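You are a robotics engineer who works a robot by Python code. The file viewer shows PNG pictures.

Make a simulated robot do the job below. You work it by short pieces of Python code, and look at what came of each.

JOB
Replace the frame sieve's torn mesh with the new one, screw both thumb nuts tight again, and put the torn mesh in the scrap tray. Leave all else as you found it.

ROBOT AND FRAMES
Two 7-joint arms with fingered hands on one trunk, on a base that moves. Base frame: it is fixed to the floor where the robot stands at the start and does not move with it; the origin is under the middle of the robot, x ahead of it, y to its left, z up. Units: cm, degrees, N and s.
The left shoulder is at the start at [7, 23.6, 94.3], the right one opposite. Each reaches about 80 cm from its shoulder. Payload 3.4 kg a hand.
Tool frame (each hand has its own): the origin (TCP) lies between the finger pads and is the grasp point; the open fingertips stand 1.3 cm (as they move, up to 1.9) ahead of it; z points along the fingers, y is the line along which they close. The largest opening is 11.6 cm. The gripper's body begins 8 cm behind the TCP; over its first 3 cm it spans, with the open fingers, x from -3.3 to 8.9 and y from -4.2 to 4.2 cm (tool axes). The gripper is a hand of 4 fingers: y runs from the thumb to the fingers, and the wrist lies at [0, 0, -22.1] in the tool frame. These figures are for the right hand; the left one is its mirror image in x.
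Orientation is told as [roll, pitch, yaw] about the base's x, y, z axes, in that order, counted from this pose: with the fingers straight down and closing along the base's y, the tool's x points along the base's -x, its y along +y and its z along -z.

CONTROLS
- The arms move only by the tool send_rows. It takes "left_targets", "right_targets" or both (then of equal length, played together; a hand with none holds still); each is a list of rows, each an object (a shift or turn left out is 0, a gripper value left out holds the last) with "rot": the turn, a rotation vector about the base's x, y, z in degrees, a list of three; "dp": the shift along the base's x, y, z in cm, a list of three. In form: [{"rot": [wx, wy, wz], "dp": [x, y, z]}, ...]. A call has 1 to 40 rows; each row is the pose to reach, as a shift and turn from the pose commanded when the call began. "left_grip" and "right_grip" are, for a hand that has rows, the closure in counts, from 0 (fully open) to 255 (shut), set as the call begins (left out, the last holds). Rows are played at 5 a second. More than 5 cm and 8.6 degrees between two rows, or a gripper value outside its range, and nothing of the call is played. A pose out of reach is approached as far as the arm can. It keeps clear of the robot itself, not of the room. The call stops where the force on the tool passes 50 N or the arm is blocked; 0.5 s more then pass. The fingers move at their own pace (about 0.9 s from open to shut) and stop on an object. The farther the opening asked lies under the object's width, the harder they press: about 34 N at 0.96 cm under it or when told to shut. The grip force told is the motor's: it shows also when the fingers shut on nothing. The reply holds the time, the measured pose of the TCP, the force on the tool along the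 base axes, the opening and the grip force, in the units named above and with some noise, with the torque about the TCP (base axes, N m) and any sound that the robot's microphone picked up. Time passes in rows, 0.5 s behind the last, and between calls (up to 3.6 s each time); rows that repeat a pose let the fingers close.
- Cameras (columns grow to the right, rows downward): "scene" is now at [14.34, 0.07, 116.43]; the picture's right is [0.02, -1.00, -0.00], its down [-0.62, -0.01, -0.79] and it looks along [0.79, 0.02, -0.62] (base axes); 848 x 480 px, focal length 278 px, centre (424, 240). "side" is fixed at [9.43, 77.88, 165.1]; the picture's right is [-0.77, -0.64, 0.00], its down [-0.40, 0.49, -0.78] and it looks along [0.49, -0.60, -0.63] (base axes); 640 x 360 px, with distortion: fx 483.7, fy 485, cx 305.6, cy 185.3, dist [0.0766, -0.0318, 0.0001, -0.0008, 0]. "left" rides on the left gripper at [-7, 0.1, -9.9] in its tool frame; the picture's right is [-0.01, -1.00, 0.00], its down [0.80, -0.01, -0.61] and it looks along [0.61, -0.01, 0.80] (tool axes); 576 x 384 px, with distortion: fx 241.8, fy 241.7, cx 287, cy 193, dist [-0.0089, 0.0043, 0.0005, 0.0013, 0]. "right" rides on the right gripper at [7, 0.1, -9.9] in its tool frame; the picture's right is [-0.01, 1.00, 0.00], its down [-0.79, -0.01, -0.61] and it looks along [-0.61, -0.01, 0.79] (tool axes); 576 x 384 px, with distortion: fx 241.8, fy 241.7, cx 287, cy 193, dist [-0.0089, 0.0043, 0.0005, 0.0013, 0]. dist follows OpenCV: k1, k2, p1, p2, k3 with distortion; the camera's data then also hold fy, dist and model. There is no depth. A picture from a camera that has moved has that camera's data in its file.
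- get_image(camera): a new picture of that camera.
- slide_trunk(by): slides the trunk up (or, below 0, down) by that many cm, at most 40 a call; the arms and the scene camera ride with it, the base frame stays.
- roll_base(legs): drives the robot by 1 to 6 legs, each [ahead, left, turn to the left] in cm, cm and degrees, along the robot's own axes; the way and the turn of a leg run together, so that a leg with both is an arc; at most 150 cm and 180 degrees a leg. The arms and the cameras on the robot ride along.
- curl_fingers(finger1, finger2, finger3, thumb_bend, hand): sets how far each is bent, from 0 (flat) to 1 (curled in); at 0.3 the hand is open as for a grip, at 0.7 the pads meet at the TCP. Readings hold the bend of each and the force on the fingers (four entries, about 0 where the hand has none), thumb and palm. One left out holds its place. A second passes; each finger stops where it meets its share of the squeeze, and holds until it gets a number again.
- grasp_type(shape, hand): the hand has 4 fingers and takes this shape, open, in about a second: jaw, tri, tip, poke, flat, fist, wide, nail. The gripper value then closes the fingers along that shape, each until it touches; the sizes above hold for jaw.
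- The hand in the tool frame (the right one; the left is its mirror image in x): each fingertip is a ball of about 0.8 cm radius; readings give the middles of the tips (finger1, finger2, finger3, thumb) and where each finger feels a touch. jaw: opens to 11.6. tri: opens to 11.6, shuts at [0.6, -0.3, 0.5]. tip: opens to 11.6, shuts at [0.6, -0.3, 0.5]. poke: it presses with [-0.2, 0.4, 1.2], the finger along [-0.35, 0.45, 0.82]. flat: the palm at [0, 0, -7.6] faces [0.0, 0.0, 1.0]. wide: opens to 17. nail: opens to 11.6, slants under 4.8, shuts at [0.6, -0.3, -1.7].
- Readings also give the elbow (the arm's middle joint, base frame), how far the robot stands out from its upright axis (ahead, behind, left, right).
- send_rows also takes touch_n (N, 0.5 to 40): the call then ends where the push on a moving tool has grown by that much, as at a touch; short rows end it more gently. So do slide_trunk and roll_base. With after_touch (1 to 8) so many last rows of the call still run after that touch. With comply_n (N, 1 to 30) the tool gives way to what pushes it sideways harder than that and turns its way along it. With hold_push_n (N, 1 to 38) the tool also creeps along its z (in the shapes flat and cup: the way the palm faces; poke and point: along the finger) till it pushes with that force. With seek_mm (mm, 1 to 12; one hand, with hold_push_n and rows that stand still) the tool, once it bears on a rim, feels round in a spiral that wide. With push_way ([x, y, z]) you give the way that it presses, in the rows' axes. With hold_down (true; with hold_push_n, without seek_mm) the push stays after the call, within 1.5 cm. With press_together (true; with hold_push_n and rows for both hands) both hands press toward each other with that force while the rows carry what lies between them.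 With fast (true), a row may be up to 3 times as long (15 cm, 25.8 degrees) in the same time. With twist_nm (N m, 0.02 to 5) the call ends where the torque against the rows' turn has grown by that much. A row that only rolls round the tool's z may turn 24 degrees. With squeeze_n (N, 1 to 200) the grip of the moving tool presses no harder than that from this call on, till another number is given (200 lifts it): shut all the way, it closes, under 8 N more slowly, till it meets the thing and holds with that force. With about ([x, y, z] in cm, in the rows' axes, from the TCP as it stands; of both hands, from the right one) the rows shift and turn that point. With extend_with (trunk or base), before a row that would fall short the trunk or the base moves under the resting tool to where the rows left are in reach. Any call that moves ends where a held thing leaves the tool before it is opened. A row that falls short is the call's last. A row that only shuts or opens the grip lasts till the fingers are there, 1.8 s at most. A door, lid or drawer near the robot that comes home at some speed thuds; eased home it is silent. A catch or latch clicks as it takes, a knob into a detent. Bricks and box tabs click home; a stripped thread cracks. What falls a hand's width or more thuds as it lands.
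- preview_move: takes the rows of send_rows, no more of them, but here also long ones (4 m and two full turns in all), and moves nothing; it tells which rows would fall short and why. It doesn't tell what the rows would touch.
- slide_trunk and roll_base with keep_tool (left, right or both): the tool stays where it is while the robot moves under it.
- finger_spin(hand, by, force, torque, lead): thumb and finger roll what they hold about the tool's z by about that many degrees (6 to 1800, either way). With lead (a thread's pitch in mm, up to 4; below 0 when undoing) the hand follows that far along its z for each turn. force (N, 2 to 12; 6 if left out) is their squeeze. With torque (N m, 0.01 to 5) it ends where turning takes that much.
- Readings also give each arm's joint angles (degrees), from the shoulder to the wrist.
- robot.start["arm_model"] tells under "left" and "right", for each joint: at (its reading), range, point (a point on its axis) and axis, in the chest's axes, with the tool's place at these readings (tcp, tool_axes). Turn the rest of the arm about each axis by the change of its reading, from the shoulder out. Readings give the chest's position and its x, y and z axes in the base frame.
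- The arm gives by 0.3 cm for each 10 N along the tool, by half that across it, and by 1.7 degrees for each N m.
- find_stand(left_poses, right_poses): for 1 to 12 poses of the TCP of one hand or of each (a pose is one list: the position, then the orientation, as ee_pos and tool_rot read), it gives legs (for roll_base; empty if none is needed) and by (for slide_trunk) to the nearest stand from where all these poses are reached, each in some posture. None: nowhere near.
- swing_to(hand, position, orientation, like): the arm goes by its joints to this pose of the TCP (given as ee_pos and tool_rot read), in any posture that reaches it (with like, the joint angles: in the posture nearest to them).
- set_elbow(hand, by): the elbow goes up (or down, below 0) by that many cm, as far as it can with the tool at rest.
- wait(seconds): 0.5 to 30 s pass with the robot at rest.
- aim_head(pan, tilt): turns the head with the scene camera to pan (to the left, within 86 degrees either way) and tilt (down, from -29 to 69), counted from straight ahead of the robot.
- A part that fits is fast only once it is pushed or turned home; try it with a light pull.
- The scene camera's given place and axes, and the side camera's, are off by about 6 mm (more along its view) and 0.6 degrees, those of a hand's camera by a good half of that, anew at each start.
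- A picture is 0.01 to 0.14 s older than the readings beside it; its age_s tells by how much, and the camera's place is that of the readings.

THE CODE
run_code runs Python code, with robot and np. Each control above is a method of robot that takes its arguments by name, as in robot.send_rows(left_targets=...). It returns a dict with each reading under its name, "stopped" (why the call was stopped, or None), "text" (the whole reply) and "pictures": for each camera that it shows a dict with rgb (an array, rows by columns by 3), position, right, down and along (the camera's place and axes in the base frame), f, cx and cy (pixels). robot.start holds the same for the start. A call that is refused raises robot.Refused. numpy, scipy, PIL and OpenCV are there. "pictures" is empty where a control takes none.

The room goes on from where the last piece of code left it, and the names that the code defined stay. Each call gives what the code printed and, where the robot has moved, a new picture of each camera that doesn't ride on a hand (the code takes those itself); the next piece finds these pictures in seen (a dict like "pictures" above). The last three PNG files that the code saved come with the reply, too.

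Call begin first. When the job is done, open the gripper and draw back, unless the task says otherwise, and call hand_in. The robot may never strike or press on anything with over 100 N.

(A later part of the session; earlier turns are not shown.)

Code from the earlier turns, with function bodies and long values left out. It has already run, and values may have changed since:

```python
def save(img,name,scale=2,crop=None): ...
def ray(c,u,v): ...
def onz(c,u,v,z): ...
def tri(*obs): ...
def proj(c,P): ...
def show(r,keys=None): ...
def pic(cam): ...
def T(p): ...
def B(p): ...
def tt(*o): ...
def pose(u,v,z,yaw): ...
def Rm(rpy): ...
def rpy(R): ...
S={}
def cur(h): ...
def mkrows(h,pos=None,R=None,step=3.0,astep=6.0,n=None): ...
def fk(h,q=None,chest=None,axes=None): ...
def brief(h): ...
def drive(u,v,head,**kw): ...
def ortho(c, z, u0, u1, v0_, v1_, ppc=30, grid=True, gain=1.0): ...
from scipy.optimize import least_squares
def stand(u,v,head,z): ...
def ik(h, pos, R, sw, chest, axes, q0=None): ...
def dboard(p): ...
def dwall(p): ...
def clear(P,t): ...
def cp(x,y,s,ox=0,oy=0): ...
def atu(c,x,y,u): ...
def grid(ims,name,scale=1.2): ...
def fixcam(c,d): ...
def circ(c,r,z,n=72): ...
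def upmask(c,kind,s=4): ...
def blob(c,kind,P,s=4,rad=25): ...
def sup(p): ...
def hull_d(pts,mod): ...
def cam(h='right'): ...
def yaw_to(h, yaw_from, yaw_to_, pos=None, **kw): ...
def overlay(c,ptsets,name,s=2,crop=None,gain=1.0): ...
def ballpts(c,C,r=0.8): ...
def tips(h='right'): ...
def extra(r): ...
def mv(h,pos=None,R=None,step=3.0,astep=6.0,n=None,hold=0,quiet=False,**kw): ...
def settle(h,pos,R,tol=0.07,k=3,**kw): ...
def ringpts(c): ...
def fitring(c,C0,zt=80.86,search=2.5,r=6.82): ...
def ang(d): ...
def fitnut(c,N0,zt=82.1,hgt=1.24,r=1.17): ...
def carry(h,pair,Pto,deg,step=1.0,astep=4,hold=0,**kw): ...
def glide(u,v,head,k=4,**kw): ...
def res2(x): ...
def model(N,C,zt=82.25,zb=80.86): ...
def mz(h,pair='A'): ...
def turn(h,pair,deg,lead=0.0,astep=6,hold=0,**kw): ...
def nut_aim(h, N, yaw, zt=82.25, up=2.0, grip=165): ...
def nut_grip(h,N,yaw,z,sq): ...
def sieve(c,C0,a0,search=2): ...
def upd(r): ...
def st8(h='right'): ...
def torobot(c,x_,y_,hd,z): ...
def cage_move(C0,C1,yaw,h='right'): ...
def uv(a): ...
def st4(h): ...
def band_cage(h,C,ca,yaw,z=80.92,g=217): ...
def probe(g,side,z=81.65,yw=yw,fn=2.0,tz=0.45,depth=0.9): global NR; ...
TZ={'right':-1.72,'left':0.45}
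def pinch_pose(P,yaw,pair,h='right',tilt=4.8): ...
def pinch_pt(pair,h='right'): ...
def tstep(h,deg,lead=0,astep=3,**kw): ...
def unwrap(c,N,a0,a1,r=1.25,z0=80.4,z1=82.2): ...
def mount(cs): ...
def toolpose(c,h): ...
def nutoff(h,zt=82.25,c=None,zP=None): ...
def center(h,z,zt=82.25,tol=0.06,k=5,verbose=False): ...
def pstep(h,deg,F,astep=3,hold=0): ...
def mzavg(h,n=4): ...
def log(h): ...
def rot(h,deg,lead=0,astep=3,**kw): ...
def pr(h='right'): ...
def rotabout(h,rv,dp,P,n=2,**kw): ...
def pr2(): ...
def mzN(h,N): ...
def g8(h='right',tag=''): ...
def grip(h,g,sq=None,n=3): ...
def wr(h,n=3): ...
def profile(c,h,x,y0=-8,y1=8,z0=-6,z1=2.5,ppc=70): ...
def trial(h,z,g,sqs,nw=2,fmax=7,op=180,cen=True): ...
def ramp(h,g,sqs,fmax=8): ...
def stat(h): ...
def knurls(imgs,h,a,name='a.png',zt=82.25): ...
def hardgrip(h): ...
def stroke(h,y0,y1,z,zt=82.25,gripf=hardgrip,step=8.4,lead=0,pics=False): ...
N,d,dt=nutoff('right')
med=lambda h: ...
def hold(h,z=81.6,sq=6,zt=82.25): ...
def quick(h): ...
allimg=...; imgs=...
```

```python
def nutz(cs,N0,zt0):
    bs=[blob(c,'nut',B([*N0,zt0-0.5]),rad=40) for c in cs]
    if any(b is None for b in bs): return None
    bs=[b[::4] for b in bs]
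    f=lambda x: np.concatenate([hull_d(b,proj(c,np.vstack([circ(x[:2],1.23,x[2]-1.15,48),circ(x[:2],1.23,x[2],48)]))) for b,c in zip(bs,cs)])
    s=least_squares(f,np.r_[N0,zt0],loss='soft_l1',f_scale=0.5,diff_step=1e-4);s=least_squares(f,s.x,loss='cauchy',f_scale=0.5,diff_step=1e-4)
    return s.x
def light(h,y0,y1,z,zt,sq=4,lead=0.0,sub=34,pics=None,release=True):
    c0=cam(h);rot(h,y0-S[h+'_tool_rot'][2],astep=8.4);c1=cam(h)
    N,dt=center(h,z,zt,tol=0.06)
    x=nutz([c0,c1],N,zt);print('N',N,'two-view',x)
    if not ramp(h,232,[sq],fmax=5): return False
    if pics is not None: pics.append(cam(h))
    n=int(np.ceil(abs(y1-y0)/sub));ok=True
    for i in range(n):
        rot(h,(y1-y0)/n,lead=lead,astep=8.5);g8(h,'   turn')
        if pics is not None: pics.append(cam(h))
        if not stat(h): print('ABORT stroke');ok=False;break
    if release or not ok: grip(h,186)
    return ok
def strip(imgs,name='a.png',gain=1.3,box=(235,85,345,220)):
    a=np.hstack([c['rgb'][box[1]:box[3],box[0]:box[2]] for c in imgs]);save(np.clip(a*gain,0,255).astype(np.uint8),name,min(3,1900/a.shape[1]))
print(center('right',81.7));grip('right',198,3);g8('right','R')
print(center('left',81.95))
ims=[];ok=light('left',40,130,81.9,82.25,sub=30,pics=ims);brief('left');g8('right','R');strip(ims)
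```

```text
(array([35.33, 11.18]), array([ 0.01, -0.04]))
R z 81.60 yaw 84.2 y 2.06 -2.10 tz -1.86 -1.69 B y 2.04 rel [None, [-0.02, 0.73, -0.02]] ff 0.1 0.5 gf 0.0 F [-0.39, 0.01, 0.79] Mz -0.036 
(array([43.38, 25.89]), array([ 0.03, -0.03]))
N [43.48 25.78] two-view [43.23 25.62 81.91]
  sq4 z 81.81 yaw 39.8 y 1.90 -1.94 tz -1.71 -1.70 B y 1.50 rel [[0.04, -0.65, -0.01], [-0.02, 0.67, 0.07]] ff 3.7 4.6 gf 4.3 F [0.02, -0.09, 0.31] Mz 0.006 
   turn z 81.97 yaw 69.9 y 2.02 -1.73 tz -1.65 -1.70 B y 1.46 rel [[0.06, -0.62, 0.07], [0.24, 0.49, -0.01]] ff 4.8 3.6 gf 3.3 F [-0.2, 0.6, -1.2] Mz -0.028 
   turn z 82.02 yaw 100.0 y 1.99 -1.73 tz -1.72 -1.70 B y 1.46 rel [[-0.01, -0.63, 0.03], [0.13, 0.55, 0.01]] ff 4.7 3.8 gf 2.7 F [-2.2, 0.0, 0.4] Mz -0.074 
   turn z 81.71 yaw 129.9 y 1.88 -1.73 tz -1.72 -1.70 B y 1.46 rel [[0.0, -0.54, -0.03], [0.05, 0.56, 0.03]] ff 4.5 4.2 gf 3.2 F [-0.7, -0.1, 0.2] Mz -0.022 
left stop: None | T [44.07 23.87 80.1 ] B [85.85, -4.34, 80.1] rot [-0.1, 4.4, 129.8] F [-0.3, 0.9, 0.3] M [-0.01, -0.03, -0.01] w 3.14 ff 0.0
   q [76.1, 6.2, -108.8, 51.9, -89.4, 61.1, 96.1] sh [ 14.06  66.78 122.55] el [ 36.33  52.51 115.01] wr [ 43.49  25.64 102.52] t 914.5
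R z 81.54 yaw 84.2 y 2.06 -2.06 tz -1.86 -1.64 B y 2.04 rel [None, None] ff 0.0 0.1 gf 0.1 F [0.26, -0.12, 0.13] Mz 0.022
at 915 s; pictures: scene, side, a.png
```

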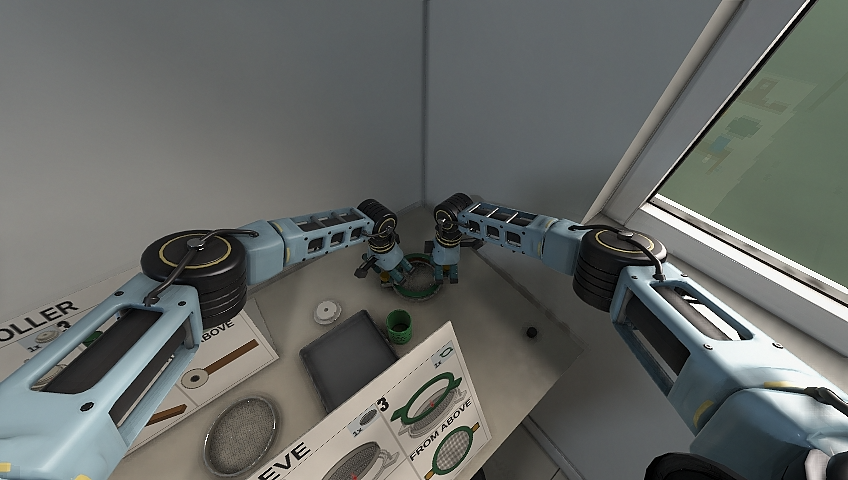

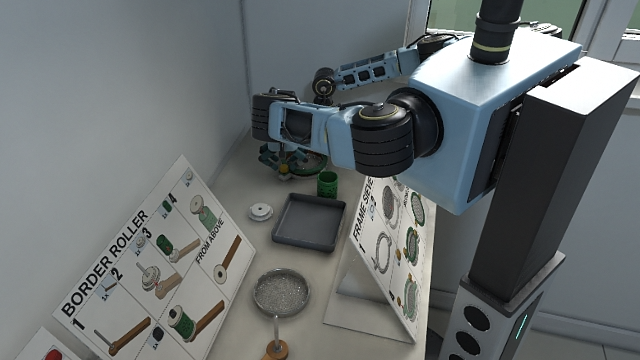

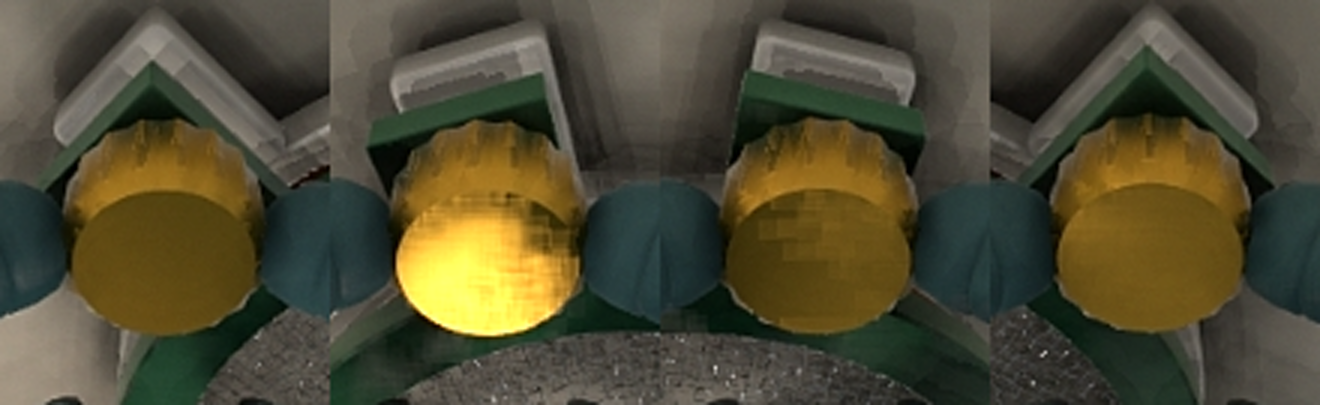

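```python
def kphase(c,h,zt):
    p,R=toolpose(c,h);P=T(p+R@np.array([1.9 if h=='right' else -1.9,0,TZ[h]]))
    b=blob(c,'nut',B([*P[:2],zt-0.5]),rad=40)
    if b is None: return None
    N,_=fitnut(c,P[:2],zt,1.4,1.23);cd=ang(T(c['position'])[:2]-N)
    W=np.array([T(onz(c,u,v,zt-1.3))[:2] for u,v in b[::2]])-N
    th=(np.degrees(np.arctan2(W[:,1],W[:,0]))-cd+180)%360-180;r=np.linalg.norm(W,axis=1)
    m=(np.abs(th)<50)&(r>0.9);th,r=th[m],r[m];t=np.radians(th)
    A=np.c_[np.ones_like(t),t,t**2,t**3,np.cos(18*t),np.sin(18*t)];k=np.linalg.lstsq(A,r,rcond=None)[0]
    return round(float(np.degrees(np.arctan2(k[5],k[4]))/18),1),round(float(np.hypot(k[4],k[5])),3)
print([kphase(c,'left',82.25) for c in ims])
def height(h,zt):
    o='left' if h=='right' else 'right';c=cam(h);N,_,_=nutoff(h,zt,c=c);return nutz([c,cam(o)],N,zt)
import types
print(height('left',82.25))
for k in range(2):
    ims=[];ok=light('left',40,130,81.9,82.25,sub=30,pics=ims);print([kphase(c,'left',82.25) for c in ims],height('left',82.25))
    if not ok: break
strip(ims);save(np.clip(cam('right')['rgb'][200:330,220:360]*1.5,0,255).astype(np.uint8),'r.png',6)
```

```text
[(-6.1, 0.038), (7.9, 0.041), (4.6, 0.038), (-0.0, 0.033)]
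None
N [43.27 25.67] two-view [43.54 25.77 82.08]
  sq4 z 81.92 yaw 40.3 y 1.88 -1.92 tz -1.80 -1.76 B y 1.43 rel [[0.03, -0.53, 0.02], [0.09, 0.63, -0.07]] ff 2.9 2.9 gf 4.1 F [-0.15, -0.01, 0.01] Mz 0.048 
   turn z 81.85 yaw 70.1 y 1.88 -1.92 tz -1.80 -1.76 B y 1.44 rel [[-0.01, -0.56, -0.02], [0.07, 0.61, -0.07]] ff 3.9 3.3 gf 3.7 F [-0.7, 0.3, -0.3] Mz -0.045 
   turn z 81.78 yaw 100.3 y 1.88 -1.92 tz -1.80 -1.76 B y 1.44 rel [[0.03, -0.54, 0.03], [0.06, 0.61, -0.05]] ff 4.0 3.3 gf 4.4 F [-1.7, 0.3, -0.6] Mz -0.013 
   turn z 81.86 yaw 130.2 y 1.88 -1.92 tz -1.80 -1.76 B y 1.44 rel [[0.07, -0.59, 0.11], [-0.02, 0.68, -0.05]] ff 4.2 3.2 gf 4.1 F [-1.5, -0.6, 0.3] Mz -0.011 
[(9.5, 0.028), (5.0, 0.039), (4.0, 0.04), (3.8, 0.036)] None
N [43.48 25.75] two-view [43.46 25.82 82.07]
  sq4 z 81.80 yaw 40.0 y 1.88 -1.90 tz -1.82 -1.76 B y 1.34 rel [[-0.04, -0.63, 0.05], [0.12, 0.57, -0.09]] ff 2.6 2.7 gf 4.0 F [-0.03, -0.1, -0.17] Mz -0.009 
   turn z 81.84 yaw 70.0 y 1.75 -1.90 tz -1.67 -1.76 B y 1.31 rel [[0.06, -0.55, -0.04], [-0.04, 0.61, -0.06]] ff 3.3 3.8 gf 4.2 F [-0.2, 0.6, 0.7] Mz -0.078 
   turn z 81.77 yaw 99.8 y 1.75 -1.90 tz -1.67 -1.76 B y 1.31 rel [[0.14, -0.53, -0.01], [0.01, 0.55, -0.12]] ff 3.8 3.2 gf 3.7 F [0.0, 0.0, -0.9] Mz -0.04 
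   turn z 81.89 yaw 129.7 y 1.80 -1.86 tz -1.82 -1.79 B y 1.31 rel [[0.06, -0.58, 0.06], [-0.06, 0.56, 0.03]] ff 4.3 3.6 gf 4.0 F [-0.6, -0.5, -0.2] Mz -0.026 
[(-3.9, 0.031), (-8.8, 0.043), (-8.4, 0.038), (-9.3, 0.032)] None
at 934 s; pictures: scene, side, a.png, r.png
```

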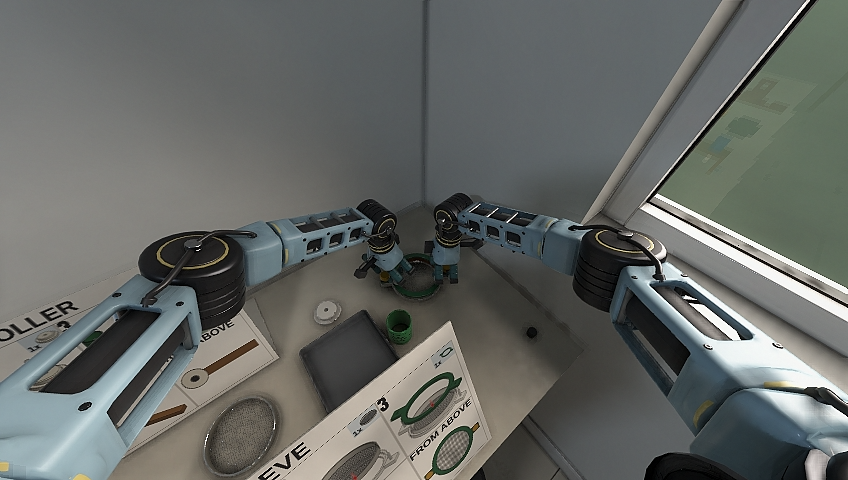

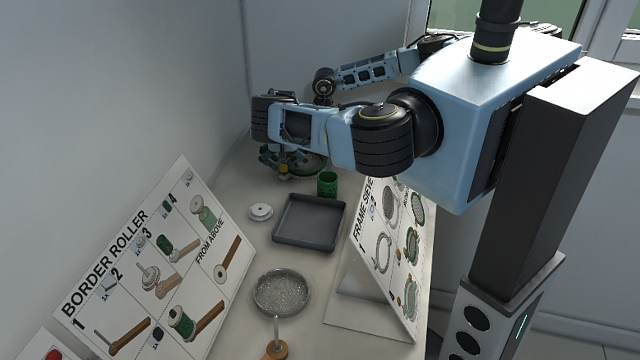

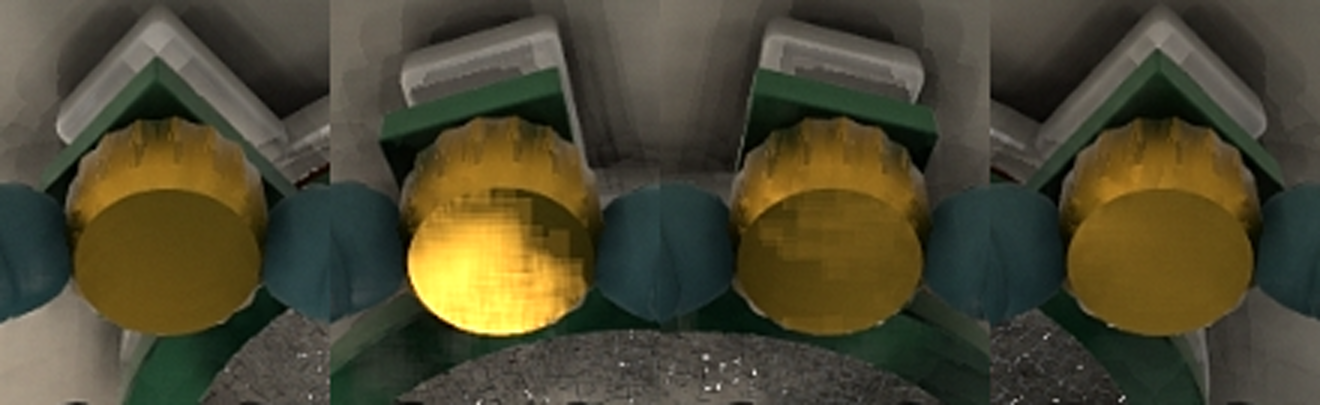

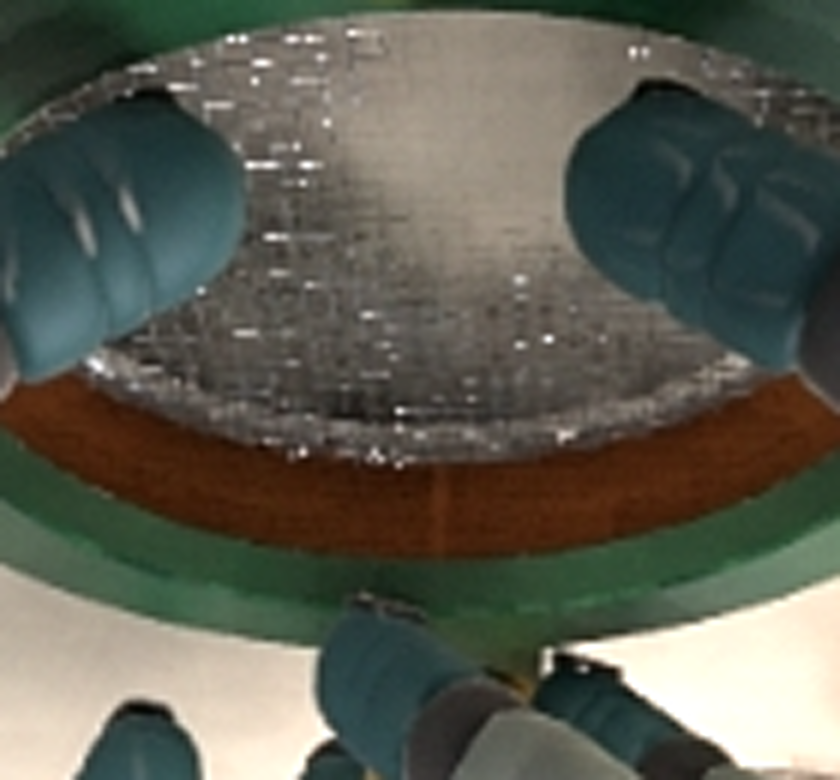

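```python
def pulltest(h,dz=0.45):
    upd(robot.send_rows(**{h+'_targets':[{'dp':[0,0,dz/2]}]+[{'dp':[0,0,dz]}]*6}));F=S[h+'_mean force'][2]
    upd(robot.wait(seconds=1.0));F=(F+S[h+'_mean force'][2])/2;extra(S)
    return round(F,2)
def runoff(h,y0,y1,n,state):
    for k in range(n):
        zt=state['zt'];ims=[]
        ok=light(h,y0,y1,zt-0.4,zt,sub=46,pics=ims,release=False,lead=0.12)
        if not ok: return 'abort'
        state['a']+=y1-y0
        F=pulltest(h);c=cam(h);print('== total',state['a'],'phase',[kphase(c_,h,zt)[0] for c_ in ims],'pull',F);state['c']=(ims[-1],c)
        if F>-0.75: return 'free?'
        upd(robot.send_rows(**{h+'_targets':[{'dp':[0,0,-0.45]}]*2}));grip(h,186)
        state['zt']+=state['pitch']*(y1-y0)/360
    return 'more'
stL={'zt':82.35,'a':300,'pitch':0.12}
print(runoff('left',40,130,3,stL));strip(stL['c'])
```

```text
N [43.64 25.75] two-view [43.53 25.79 82.1 ]
  sq4 z 81.91 yaw 40.2 y 2.02 -1.73 tz -1.71 -1.71 B y 1.44 rel [[0.12, -0.63, 0.04], [-0.1, 0.69, 0.07]] ff 4.3 4.6 gf 3.7 F [-0.16, -0.31, 0.31] Mz 0.013 
   turn z 81.92 yaw 85.2 y 2.12 -1.61 tz -1.75 -1.68 B y 1.40 rel [[0.05, -0.68, 0.03], [-0.08, 0.5, -0.04]] ff 4.7 4.5 gf 4.1 F [0.4, 0.7, 0.5] Mz -0.013 
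   turn z 82.01 yaw 130.0 y 2.01 -1.74 tz -1.73 -1.73 B y 1.40 rel [[0.04, -0.63, 0.11], [-0.04, 0.68, 0.05]] ff 4.7 4.7 gf 3.7 F [0.4, 0.3, 0.5] Mz 0.0 
== total 390 phase [0.6, 1.3, 0.2] pull -2.15
N [43.49 25.74] two-view [43.45 25.91 82.11]
  sq4 z 81.79 yaw 40.2 y 1.89 -1.91 tz -1.74 -1.81 B y 1.46 rel [[0.13, -0.62, -0.11], [-0.03, 0.61, 0.03]] ff 3.9 3.5 gf 4.1 F [-0.12, 0.08, 0.29] Mz 0.026 
   turn z 81.97 yaw 85.0 y 1.89 -1.91 tz -1.74 -1.81 B y 1.46 rel [[0.11, -0.65, -0.1], [0.04, 0.63, -0.01]] ff 4.2 3.4 gf 3.8 F [-1.2, 0.9, -0.3] Mz -0.066 
   turn z 81.97 yaw 130.2 y 1.89 -1.91 tz -1.74 -1.81 B y 1.46 rel [[0.11, -0.57, -0.11], [-0.04, 0.57, 0.05]] ff 4.0 3.6 gf 3.8 F [-0.9, 0.5, -0.1] Mz -0.017 
== total 480 phase [-9.2, 6.1, 4.2] pull -2.21
N [43.68 25.62] two-view [43.54 25.7  82.18]
  sq4 z 81.95 yaw 40.0 y 1.94 -1.67 tz -1.68 -1.67 B y 1.40 rel [[0.16, -0.57, 0.0], [0.06, 0.61, -0.01]] ff 4.1 4.9 gf 3.6 F [0.17, -0.4, 0.03] Mz -0.013 
   turn z 81.99 yaw 84.9 y 1.94 -1.67 tz -1.68 -1.67 B y 1.40 rel [[0.06, -0.57, 0.0], [-0.03, 0.53, 0.04]] ff 4.6 3.9 gf 3.7 F [0.3, -0.1, 0.1] Mz 0.006 
   turn z 81.99 yaw 130.0 y 1.94 -1.67 tz -1.68 -1.67 B y 1.40 rel [[0.1, -0.48, -0.04], [-0.1, 0.61, 0.04]] ff 4.5 4.3 gf 3.4 F [-0.4, 0.3, 0.8] Mz -0.032 
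== total 570 phase [-1.8, -2.2, -6.8] pull -1.95
more
at 974 s; pictures: scene, side, a.png
```

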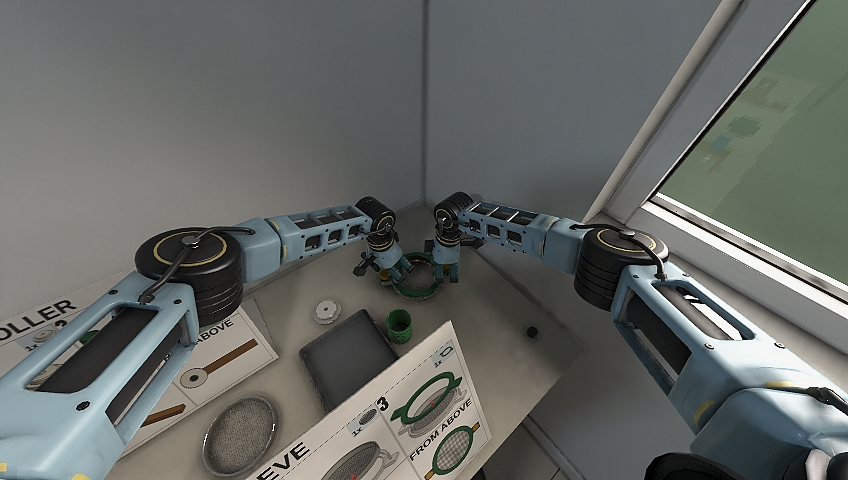

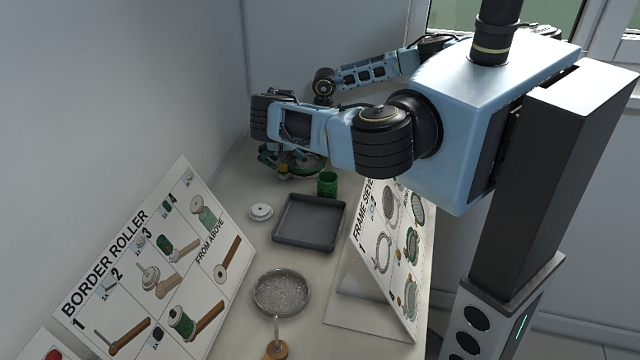

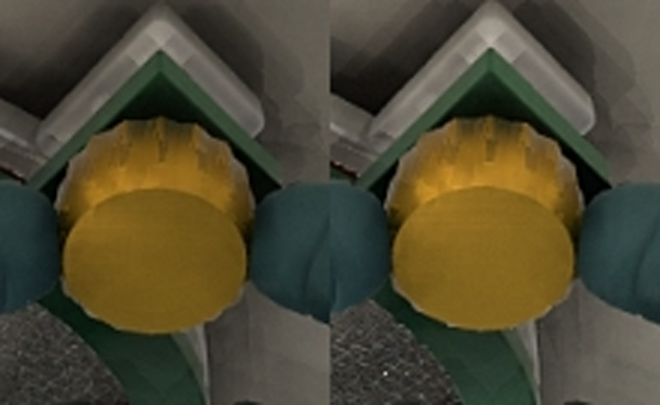

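```python
import io,contextlib
def light2(h,y0,y1,z,zt,sq=4,lead=0.0,sub=30):
    c0=cam(h);rot(h,y0-S[h+'_tool_rot'][2],astep=8.4);c1=cam(h)
    N,dt=center(h,z,zt,tol=0.06);x=nutz([c0,c1],N,zt)
    with contextlib.redirect_stdout(io.StringIO()) as f: ok=ramp(h,232,[sq],fmax=5)
    if not ok: print(f.getvalue());return False,None
    ims=[cam(h)];M=[];n=int(np.ceil(abs(y1-y0)/sub))
    for i in range(n):
        rot(h,(y1-y0)/n,lead=lead,astep=8.5);ims.append(cam(h));M.append(mz(h))
        if not stat(h): g8(h,'ABORT');grip(h,186);return False,ims
    ph=np.array([kphase(c_,h,zt)[0] for c_ in ims]);print('N',N,'z2',None if x is None else round(x[2],2),'dphase',((np.diff(ph)+10)%20-10).round(1),'Mz',M,end=' ')
    return True,ims
def runoff(h,y0,y1,n,state):
    for k in range(n):
        zt=state['zt']
        ok,ims=light2(h,y0,y1,zt-0.45,zt,lead=state['pitch'])
        if not ok: return 'abort'
        state['a']+=y1-y0
        F=pulltest(h);c=cam(h);print('total',state['a'],'pull',F);state['c']=(ims[-1],c)
        if F>-0.9: return 'free?'
        upd(robot.send_rows(**{h+'_targets':[{'dp':[0,0,-0.45]}]*2}));grip(h,186)
        state['zt']+=state['pitch']*(y1-y0)/360
    return 'more'
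print(runoff('left',40,130,5,stL));strip(stL['c']);print(stL['zt'])
```

```text
N [43.61 25.61] z2 82.3 dphase [ 2.1 -1.2  0.8] Mz [0.011, -0.01, 0.009] total 660 pull -2.21
N [43.88 25.55] z2 82.19 dphase [0.  0.  1.1] Mz [-0.028, 0.002, -0.019] total 750 pull -1.94
N [43.91 25.78] z2 82.35 dphase [ 0.4 -4.9 -2.1] Mz [-0.011, 0.016, -0.034] total 840 pull -1.94
N [44.11 25.36] z2 82.29 dphase [-2.1 -7.  -0.2] Mz [-0.052, -0.022, -0.02] total 930 pull -2.06
N [44.29 25.29] z2 82.35 dphase [ 0.9 -2.5  3.2] Mz [0.012, -0.034, -0.021] total 1020 pull -2.16
more
82.59
at 1042 s; pictures: scene, side, a.png
```

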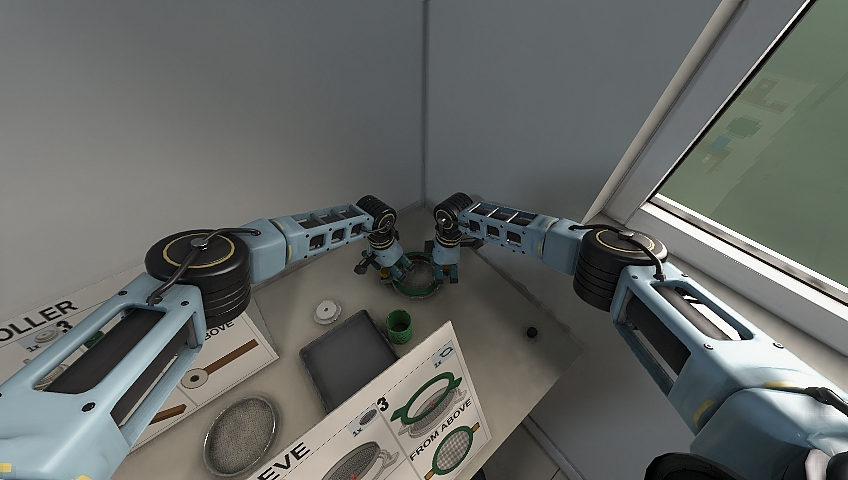

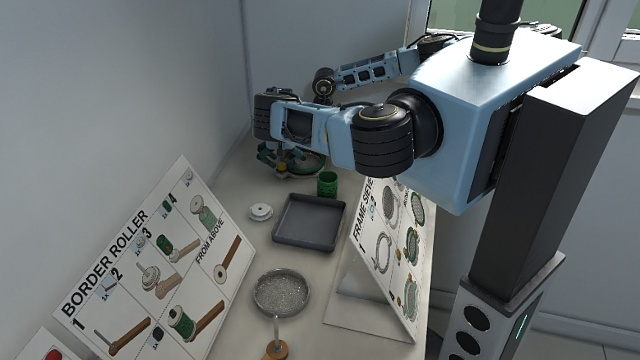

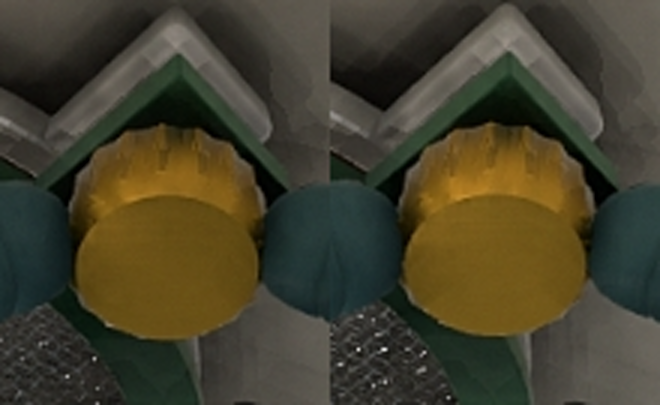

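```python
stL['pitch']=0.125
print(runoff('left',40,130,6,stL));strip(stL['c']);print(stL['zt']);g8('right','R');print(nutoff('right'))
```

```text
N [44.34 25.18] z2 82.51 dphase [-3.1 -6.   4. ] Mz [-0.014, -0.056, 0.008] total 1110 pull -1.96
N [44.4  25.21] z2 82.24 dphase [ 1.8 -0.9 -1.8] Mz [-0.033, -0.015, 0.005] total 1200 pull -2.24
N [44.42 25.12] z2 82.52 dphase [ 3.8 -3.6 -2.1] Mz [-0.003, -0.006, -0.032] total 1290 pull -2.13
N [44.56 24.9 ] z2 82.46 dphase [8.8 4.8 4.6] Mz [-0.029, -0.04, -0.02] total 1380 pull -2.15
N [44.59 24.83] z2 82.4 dphase [ 1.2 -2.2  0.1] Mz [0.003, 0.002, -0.053] total 1470 pull -2.08
N [44.74 24.71] z2 82.63 dphase [ 6.6 -4.4  6.4] Mz [-0.022, 0.001, 0.017] total 1560 pull -0.54
free?
82.74625
R z 81.53 yaw 84.2 y 2.06 -2.11 tz -1.86 -1.64 B y 2.04 rel [None, None] ff 0.0 0.0 gf 0.0 F [-0.01, 0.21, -0.3] Mz -0.028 
(array([35.25, 10.9 ]), array([-0.13, -0.18]), array([0.22, 0.02]))
at 1118 s; pictures: scene, side, a.png
```

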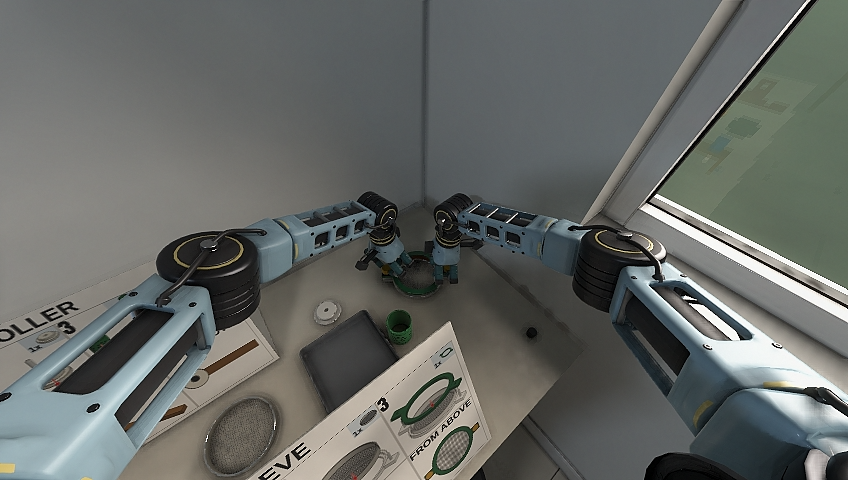

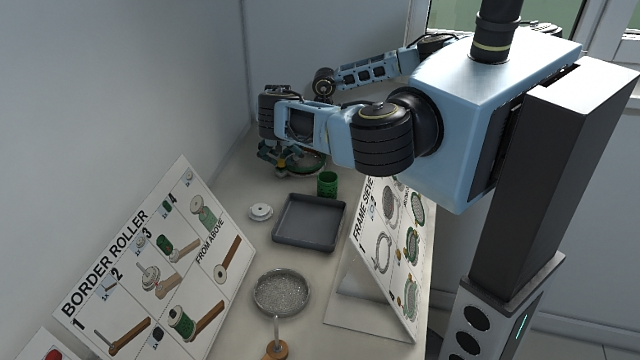

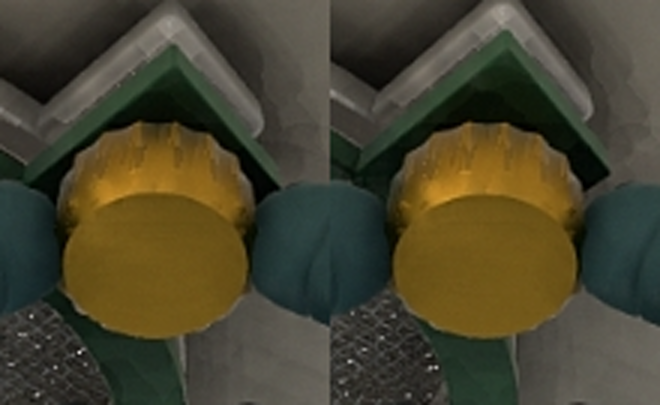

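```python
for i in range(3):
    upd(robot.send_rows(left_targets=[{'dp':[0,0,0.3]},{'dp':[0,0,0.6]}]+[{'dp':[0,0,0.6]}]*2));g8('left','lift')
    if S['left_mean force'][2]<-1.3: break
else:
    mv('left',cur('left')[0]+[0,0,2],step=0.7,quiet=True);g8('left','lift')
cL=cam('left');cR=cam('right')
save(np.clip(cL['rgb']*1.4,0,255).astype(np.uint8),'l.png',2);save(np.clip(cR['rgb']*1.4,0,255).astype(np.uint8),'r.png',2)
```

```text
lift z 83.30 yaw 130.0 y 1.97 -1.67 tz -1.69 -1.70 B y 1.38 rel [[0.14, -0.53, -0.01], [0.04, 0.61, -0.01]] ff 4.4 4.3 gf 4.1 F [-0.33, -0.37, -0.6] Mz 0.024 
lift z 83.89 yaw 129.9 y 1.85 -1.82 tz -1.82 -1.61 B y 1.38 rel [[0.13, -0.59, 0.09], [0.02, 0.66, -0.17]] ff 4.0 4.0 gf 4.7 F [-0.34, -0.35, 0.17] Mz 0.027 
lift z 84.48 yaw 130.0 y 1.85 -1.82 tz -1.82 -1.61 B y 1.38 rel [[0.03, -0.51, 0.14], [0.08, 0.61, -0.08]] ff 4.0 4.2 gf 3.7 F [-0.1, 0.02, -0.06] Mz 0.02 
lift z 86.57 yaw 129.9 y 2.01 -1.65 tz -1.63 -1.68 B y 1.38 rel [[0.08, -0.61, -0.06], [0.01, 0.46, -0.04]] ff 4.1 4.1 gf 4.5 F [0.8, 0.7, -0.5] Mz 0.012
at 1122 s; pictures: scene, side, l.png, r.png
```

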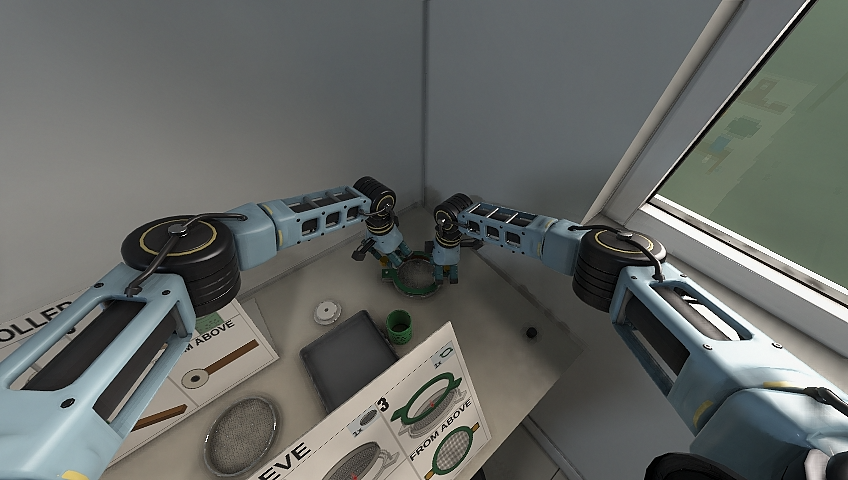

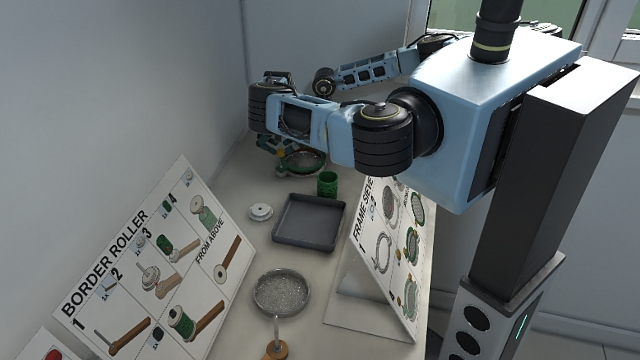

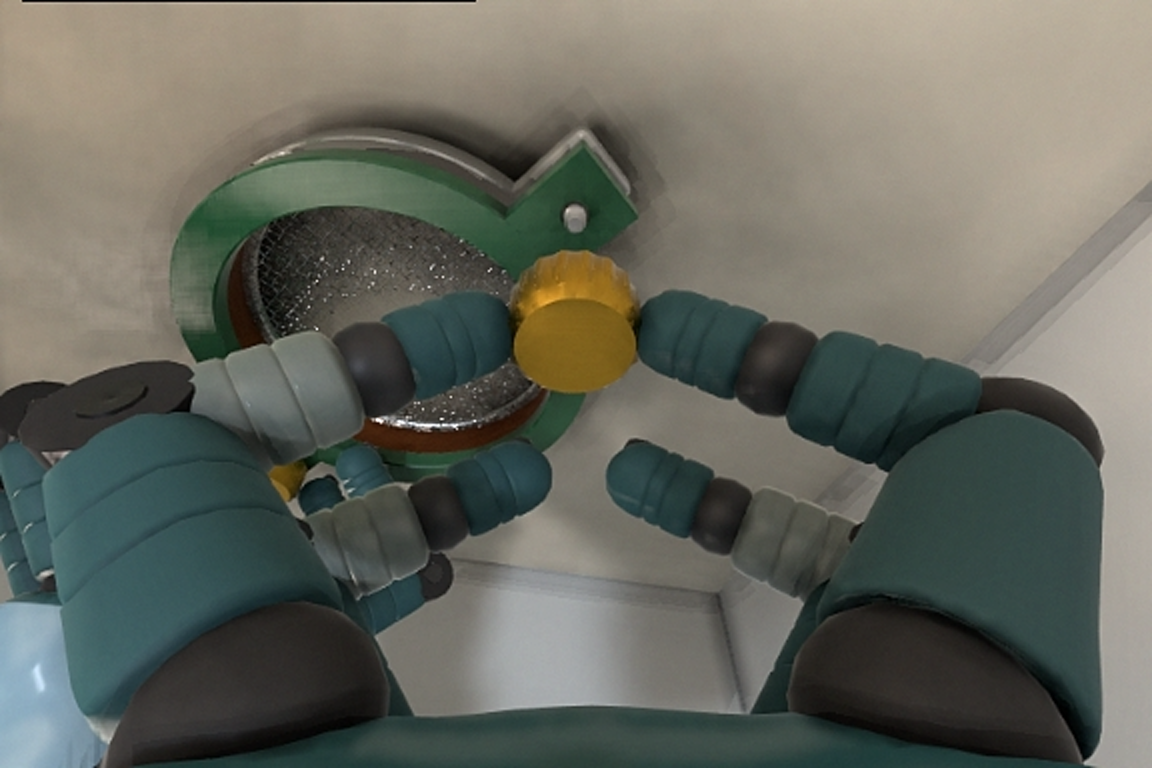

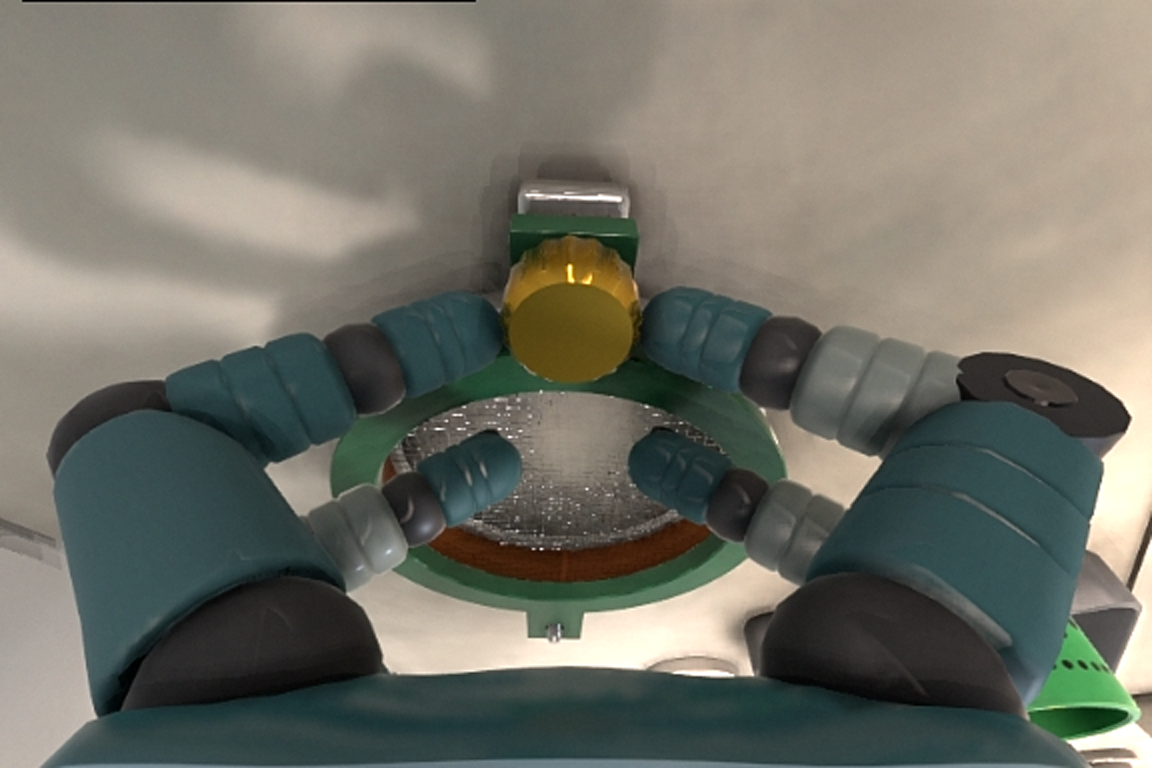

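```python
REF={'Lhover':cL}
print('stud',T(onz(cL,574/2,219/2,81.4)),'pinch',T(pinch_pt('A','left')))
h='left'
p,R=pinch_pose([48.5,33,84],90,'A',h);mv(h,p,R,step=1.5,astep=5,quiet=True);g8(h,'over')
def setdown(h,P,z,yaw,tn=2.0):
    p,R=pinch_pose([*P,z+0.9],yaw,'A',h);mv(h,p,R,step=1.0,quiet=True,touch_n=4)
    p,R=pinch_pose([*P,z-0.35],yaw,'A',h);r=mv(h,p,R,step=0.12,quiet=True,touch_n=tn);g8(h,'down');upd(robot.wait(seconds=0.5));g8(h,'down')
setdown(h,[48.5,33],79.05,90)
c=cam(h);strip([cL,c],box=(200,80,380,260))
```

```text
stud [44.61 24.83 81.4 ] pinch [44.55 24.81 86.57]
over z 83.99 yaw 90.3 y 2.01 -1.65 tz -1.63 -1.68 B y 1.38 rel [[0.13, -0.61, -0.09], [-0.02, 0.46, 0.01]] ff 4.0 4.0 gf 4.1 F [-0.7, -0.8, -1.9] Mz -0.064 
left stop: stopped in row 11 (left hand): the force on the tool changed by as much as was asked; the commanded pose now lies on the row's line, as far along as the tool got | T [47.74 31.06 77.45] B [86.14, 3.73, 77.45] rot [0.1, 5.0, 89.9] F [-0.3, -0.5, 1.0] M [0.0, -0.02, 0.05] w 1.77 ff 3.2
   q [73.6, 18.3, -108.5, 56.9, -87.0, 58.1, 47.7] sh [ 14.09  66.92 122.56] el [ 38.68  58.   114.07] wr [48.53 32.98 99.7 ] t 1128.5
   >> ["stopped in row 11 (left hand): the force on the tool changed by as much as was asked; the commanded pose now lies on the row's line, as far along as the tool got"]
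down z 79.03 yaw 89.9 y 2.01 -1.65 tz -1.63 -1.68 B y 1.38 rel [[0.04, -0.61, -0.02], [0.03, 0.52, -0.05]] ff 4.8 4.4 gf 3.2 F [-0.3, -0.5, 1.0] Mz 0.044 stopped in row 11 (left hand): the force on the tool changed by as much as was asked; the commanded pose now lies on the row's line, as far along as the tool got
down z 79.03 yaw 89.9 y 2.01 -1.65 tz -1.63 -1.68 B y 1.38 rel [[0.14, -0.55, -0.01], [0.05, 0.52, -0.07]] ff 4.6 4.3 gf 3.6 F [-0.63, 0.35, 0.48] Mz -0.014
at 1129 s; pictures: scene, side, a.png
```

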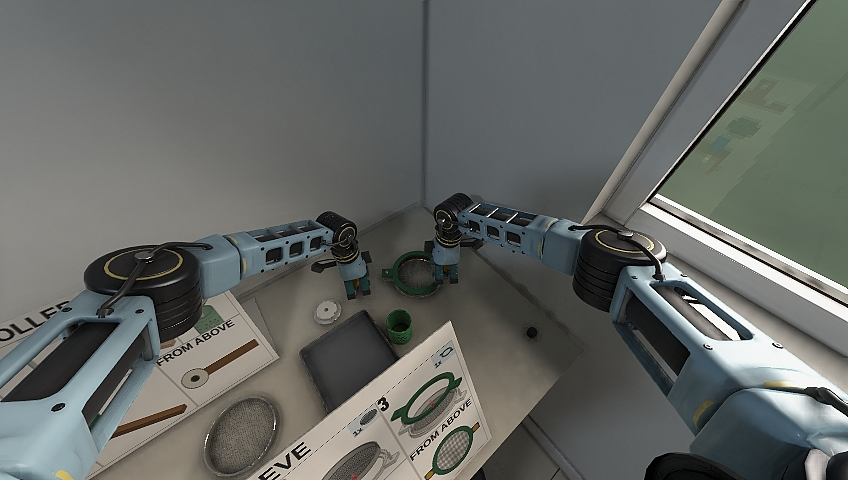

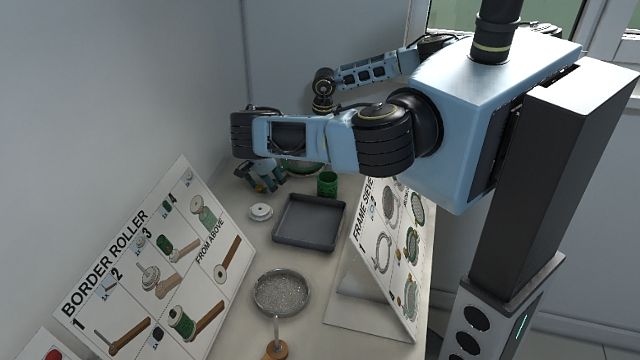

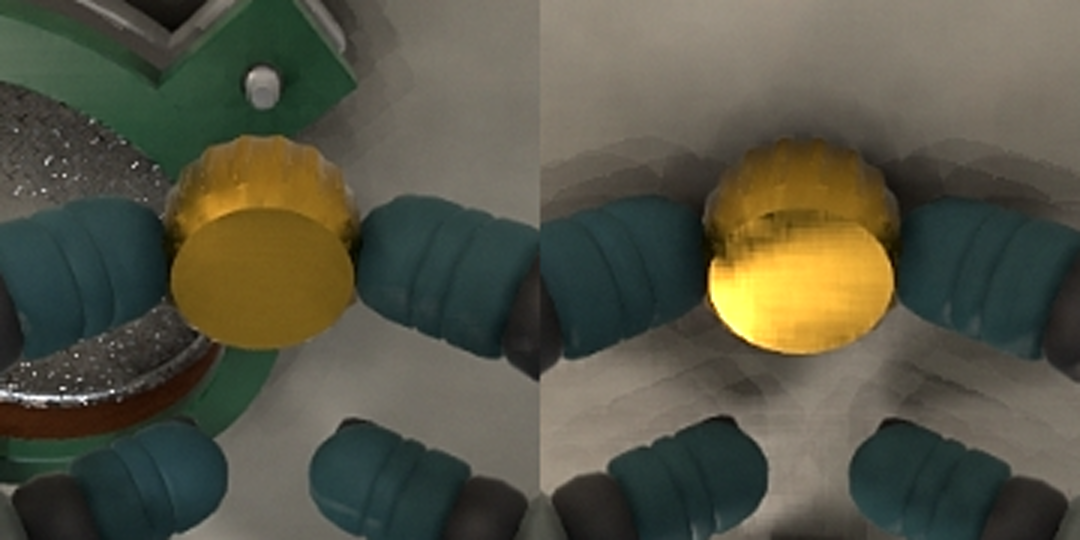

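```python
grip('left',186,n=3);mv('left',cur('left')[0]+[0,0,8],step=1.0,quiet=True)
c=cam('left');PL,q=fitnut(c,[48.5,33],79.5,1.4,1.23);print('parked',PL,q)
grip('right',186);print(center('right',81.9))
def runoff(h,y0,y1,n,state,pull=True):
    for k in range(n):
        zt=state['zt']
        ok,ims=light2(h,y0,y1,zt-0.43,zt,lead=state['pitch'])
        if not ok: return 'abort'
        state['a']+=y1-y0;state['c']=(ims[0],ims[-1])
        if pull:
            F=pulltest(h);c=cam(h);print('total',state['a'],'pull',F);state['c']=(ims[-1],c)
            if F>-0.9: return 'free?'
            upd(robot.send_rows(**{h+'_targets':[{'dp':[0,0,-0.45]}]*2}))
        else: print('total',state['a'])
        grip(h,186)
        state['zt']+=state['pitch']*(y1-y0)/360
    return 'more'
stR={'zt':82.28,'a':35,'pitch':0.125}
print(runoff('right',30,150,2,stR,pull=False));strip(stR['c']);brief('right')
```

```text
parked [48.5  32.72] 0.64
(array([35.29, 10.89]), array([ 0.02, -0.04]))
N [35.22 11.  ] z2 81.94 dphase [ 6.3 -2.1 -7.6  5.1] Mz [-0.024, 0.018, 0.003, -0.029] total 155
N [35.21 11.15] z2 82.08 dphase [-2.5 -0.5 -5.   3.7] Mz [-0.035, -0.027, -0.044, -0.018] total 275
more
right stop: None | T [33.9  12.66 80.42] B [81.37, -18.8, 80.42] rot [-0.2, -5.4, 150.2] F [0.0, -0.5, 0.6] M [0.01, -0.04, 0.0] w 3.23 ff 0.0
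   q [69.8, 17.3, -94.3, 57.6, -96.3, 73.2, -27.0] sh [-11.75  27.4  122.61] el [  6.38   9.06 113.06] wr [ 34.97  11.1  102.68] t 1158.2
at 1158 s; pictures: scene, side, a.png
```

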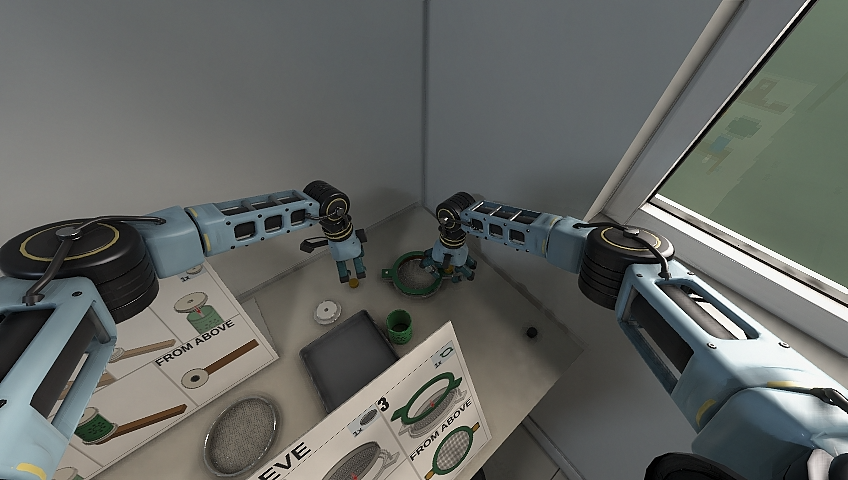

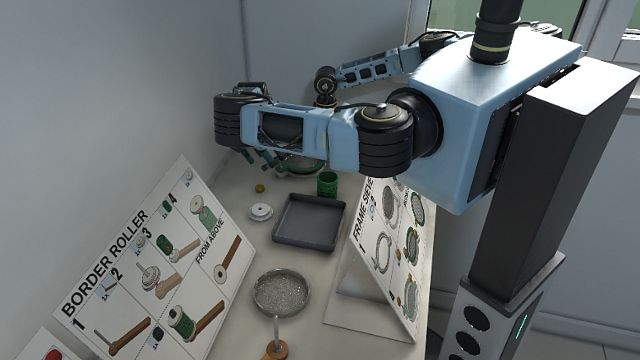

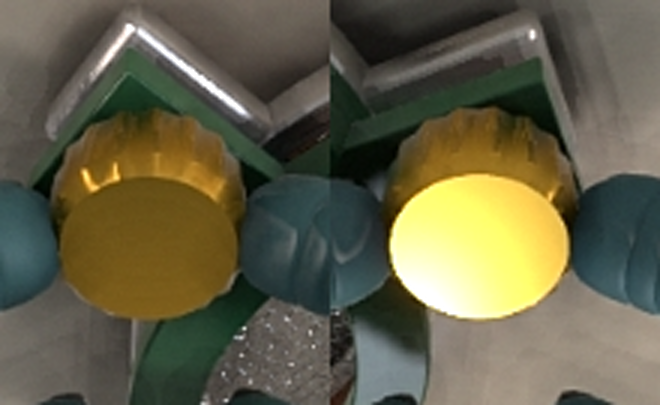

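```python
res=runoff('right',30,150,8,stR,pull=False)
if res=='more': res=runoff('right',30,150,5,stR,pull=True)
print(res,stR['zt']);strip(stR['c']);brief('right')
```

```text
N [35.08 11.12] z2 82.06 dphase [2.8 2.9 7.7 7.5] Mz [0.017, -0.008, 0.005, -0.031] total 395
N [35.09 11.11] z2 82.2 dphase [-1.5 -0.7 -4.9  6.1] Mz [-0.029, 0.006, -0.044, -0.053] total 515
N [34.85 11.08] z2 82.09 dphase [ 3.6 -6.7 -2.1  7. ] Mz [-0.027, -0.053, -0.018, -0.016] total 635
ABORT z 82.09 yaw 150.2 y 2.02 -1.77 tz -1.73 -1.70 B y 1.46 rel [[-0.29, -0.64, -0.02], [-0.22, 0.63, 0.05]] ff 2.7 4.1 gf 2.9 F [0.4, 1.6, -0.2] Mz -0.053 
abort 82.48833333333336
right stop: None | T [33.47 12.75 80.57] B [80.95, -18.9, 80.57] rot [-0.1, -5.4, 150.1] F [0.1, 0.3, 0.4] M [0.0, 0.02, -0.01] w 3.14 ff 0.0
   q [70.4, 18.2, -95.1, 59.3, -96.0, 73.2, -26.0] sh [-11.8   27.42 122.4 ] el [  6.09   8.71 113.11] wr [ 34.64  11.16 102.69] t 1206.7
at 1207 s; pictures: scene, side, a.png
```

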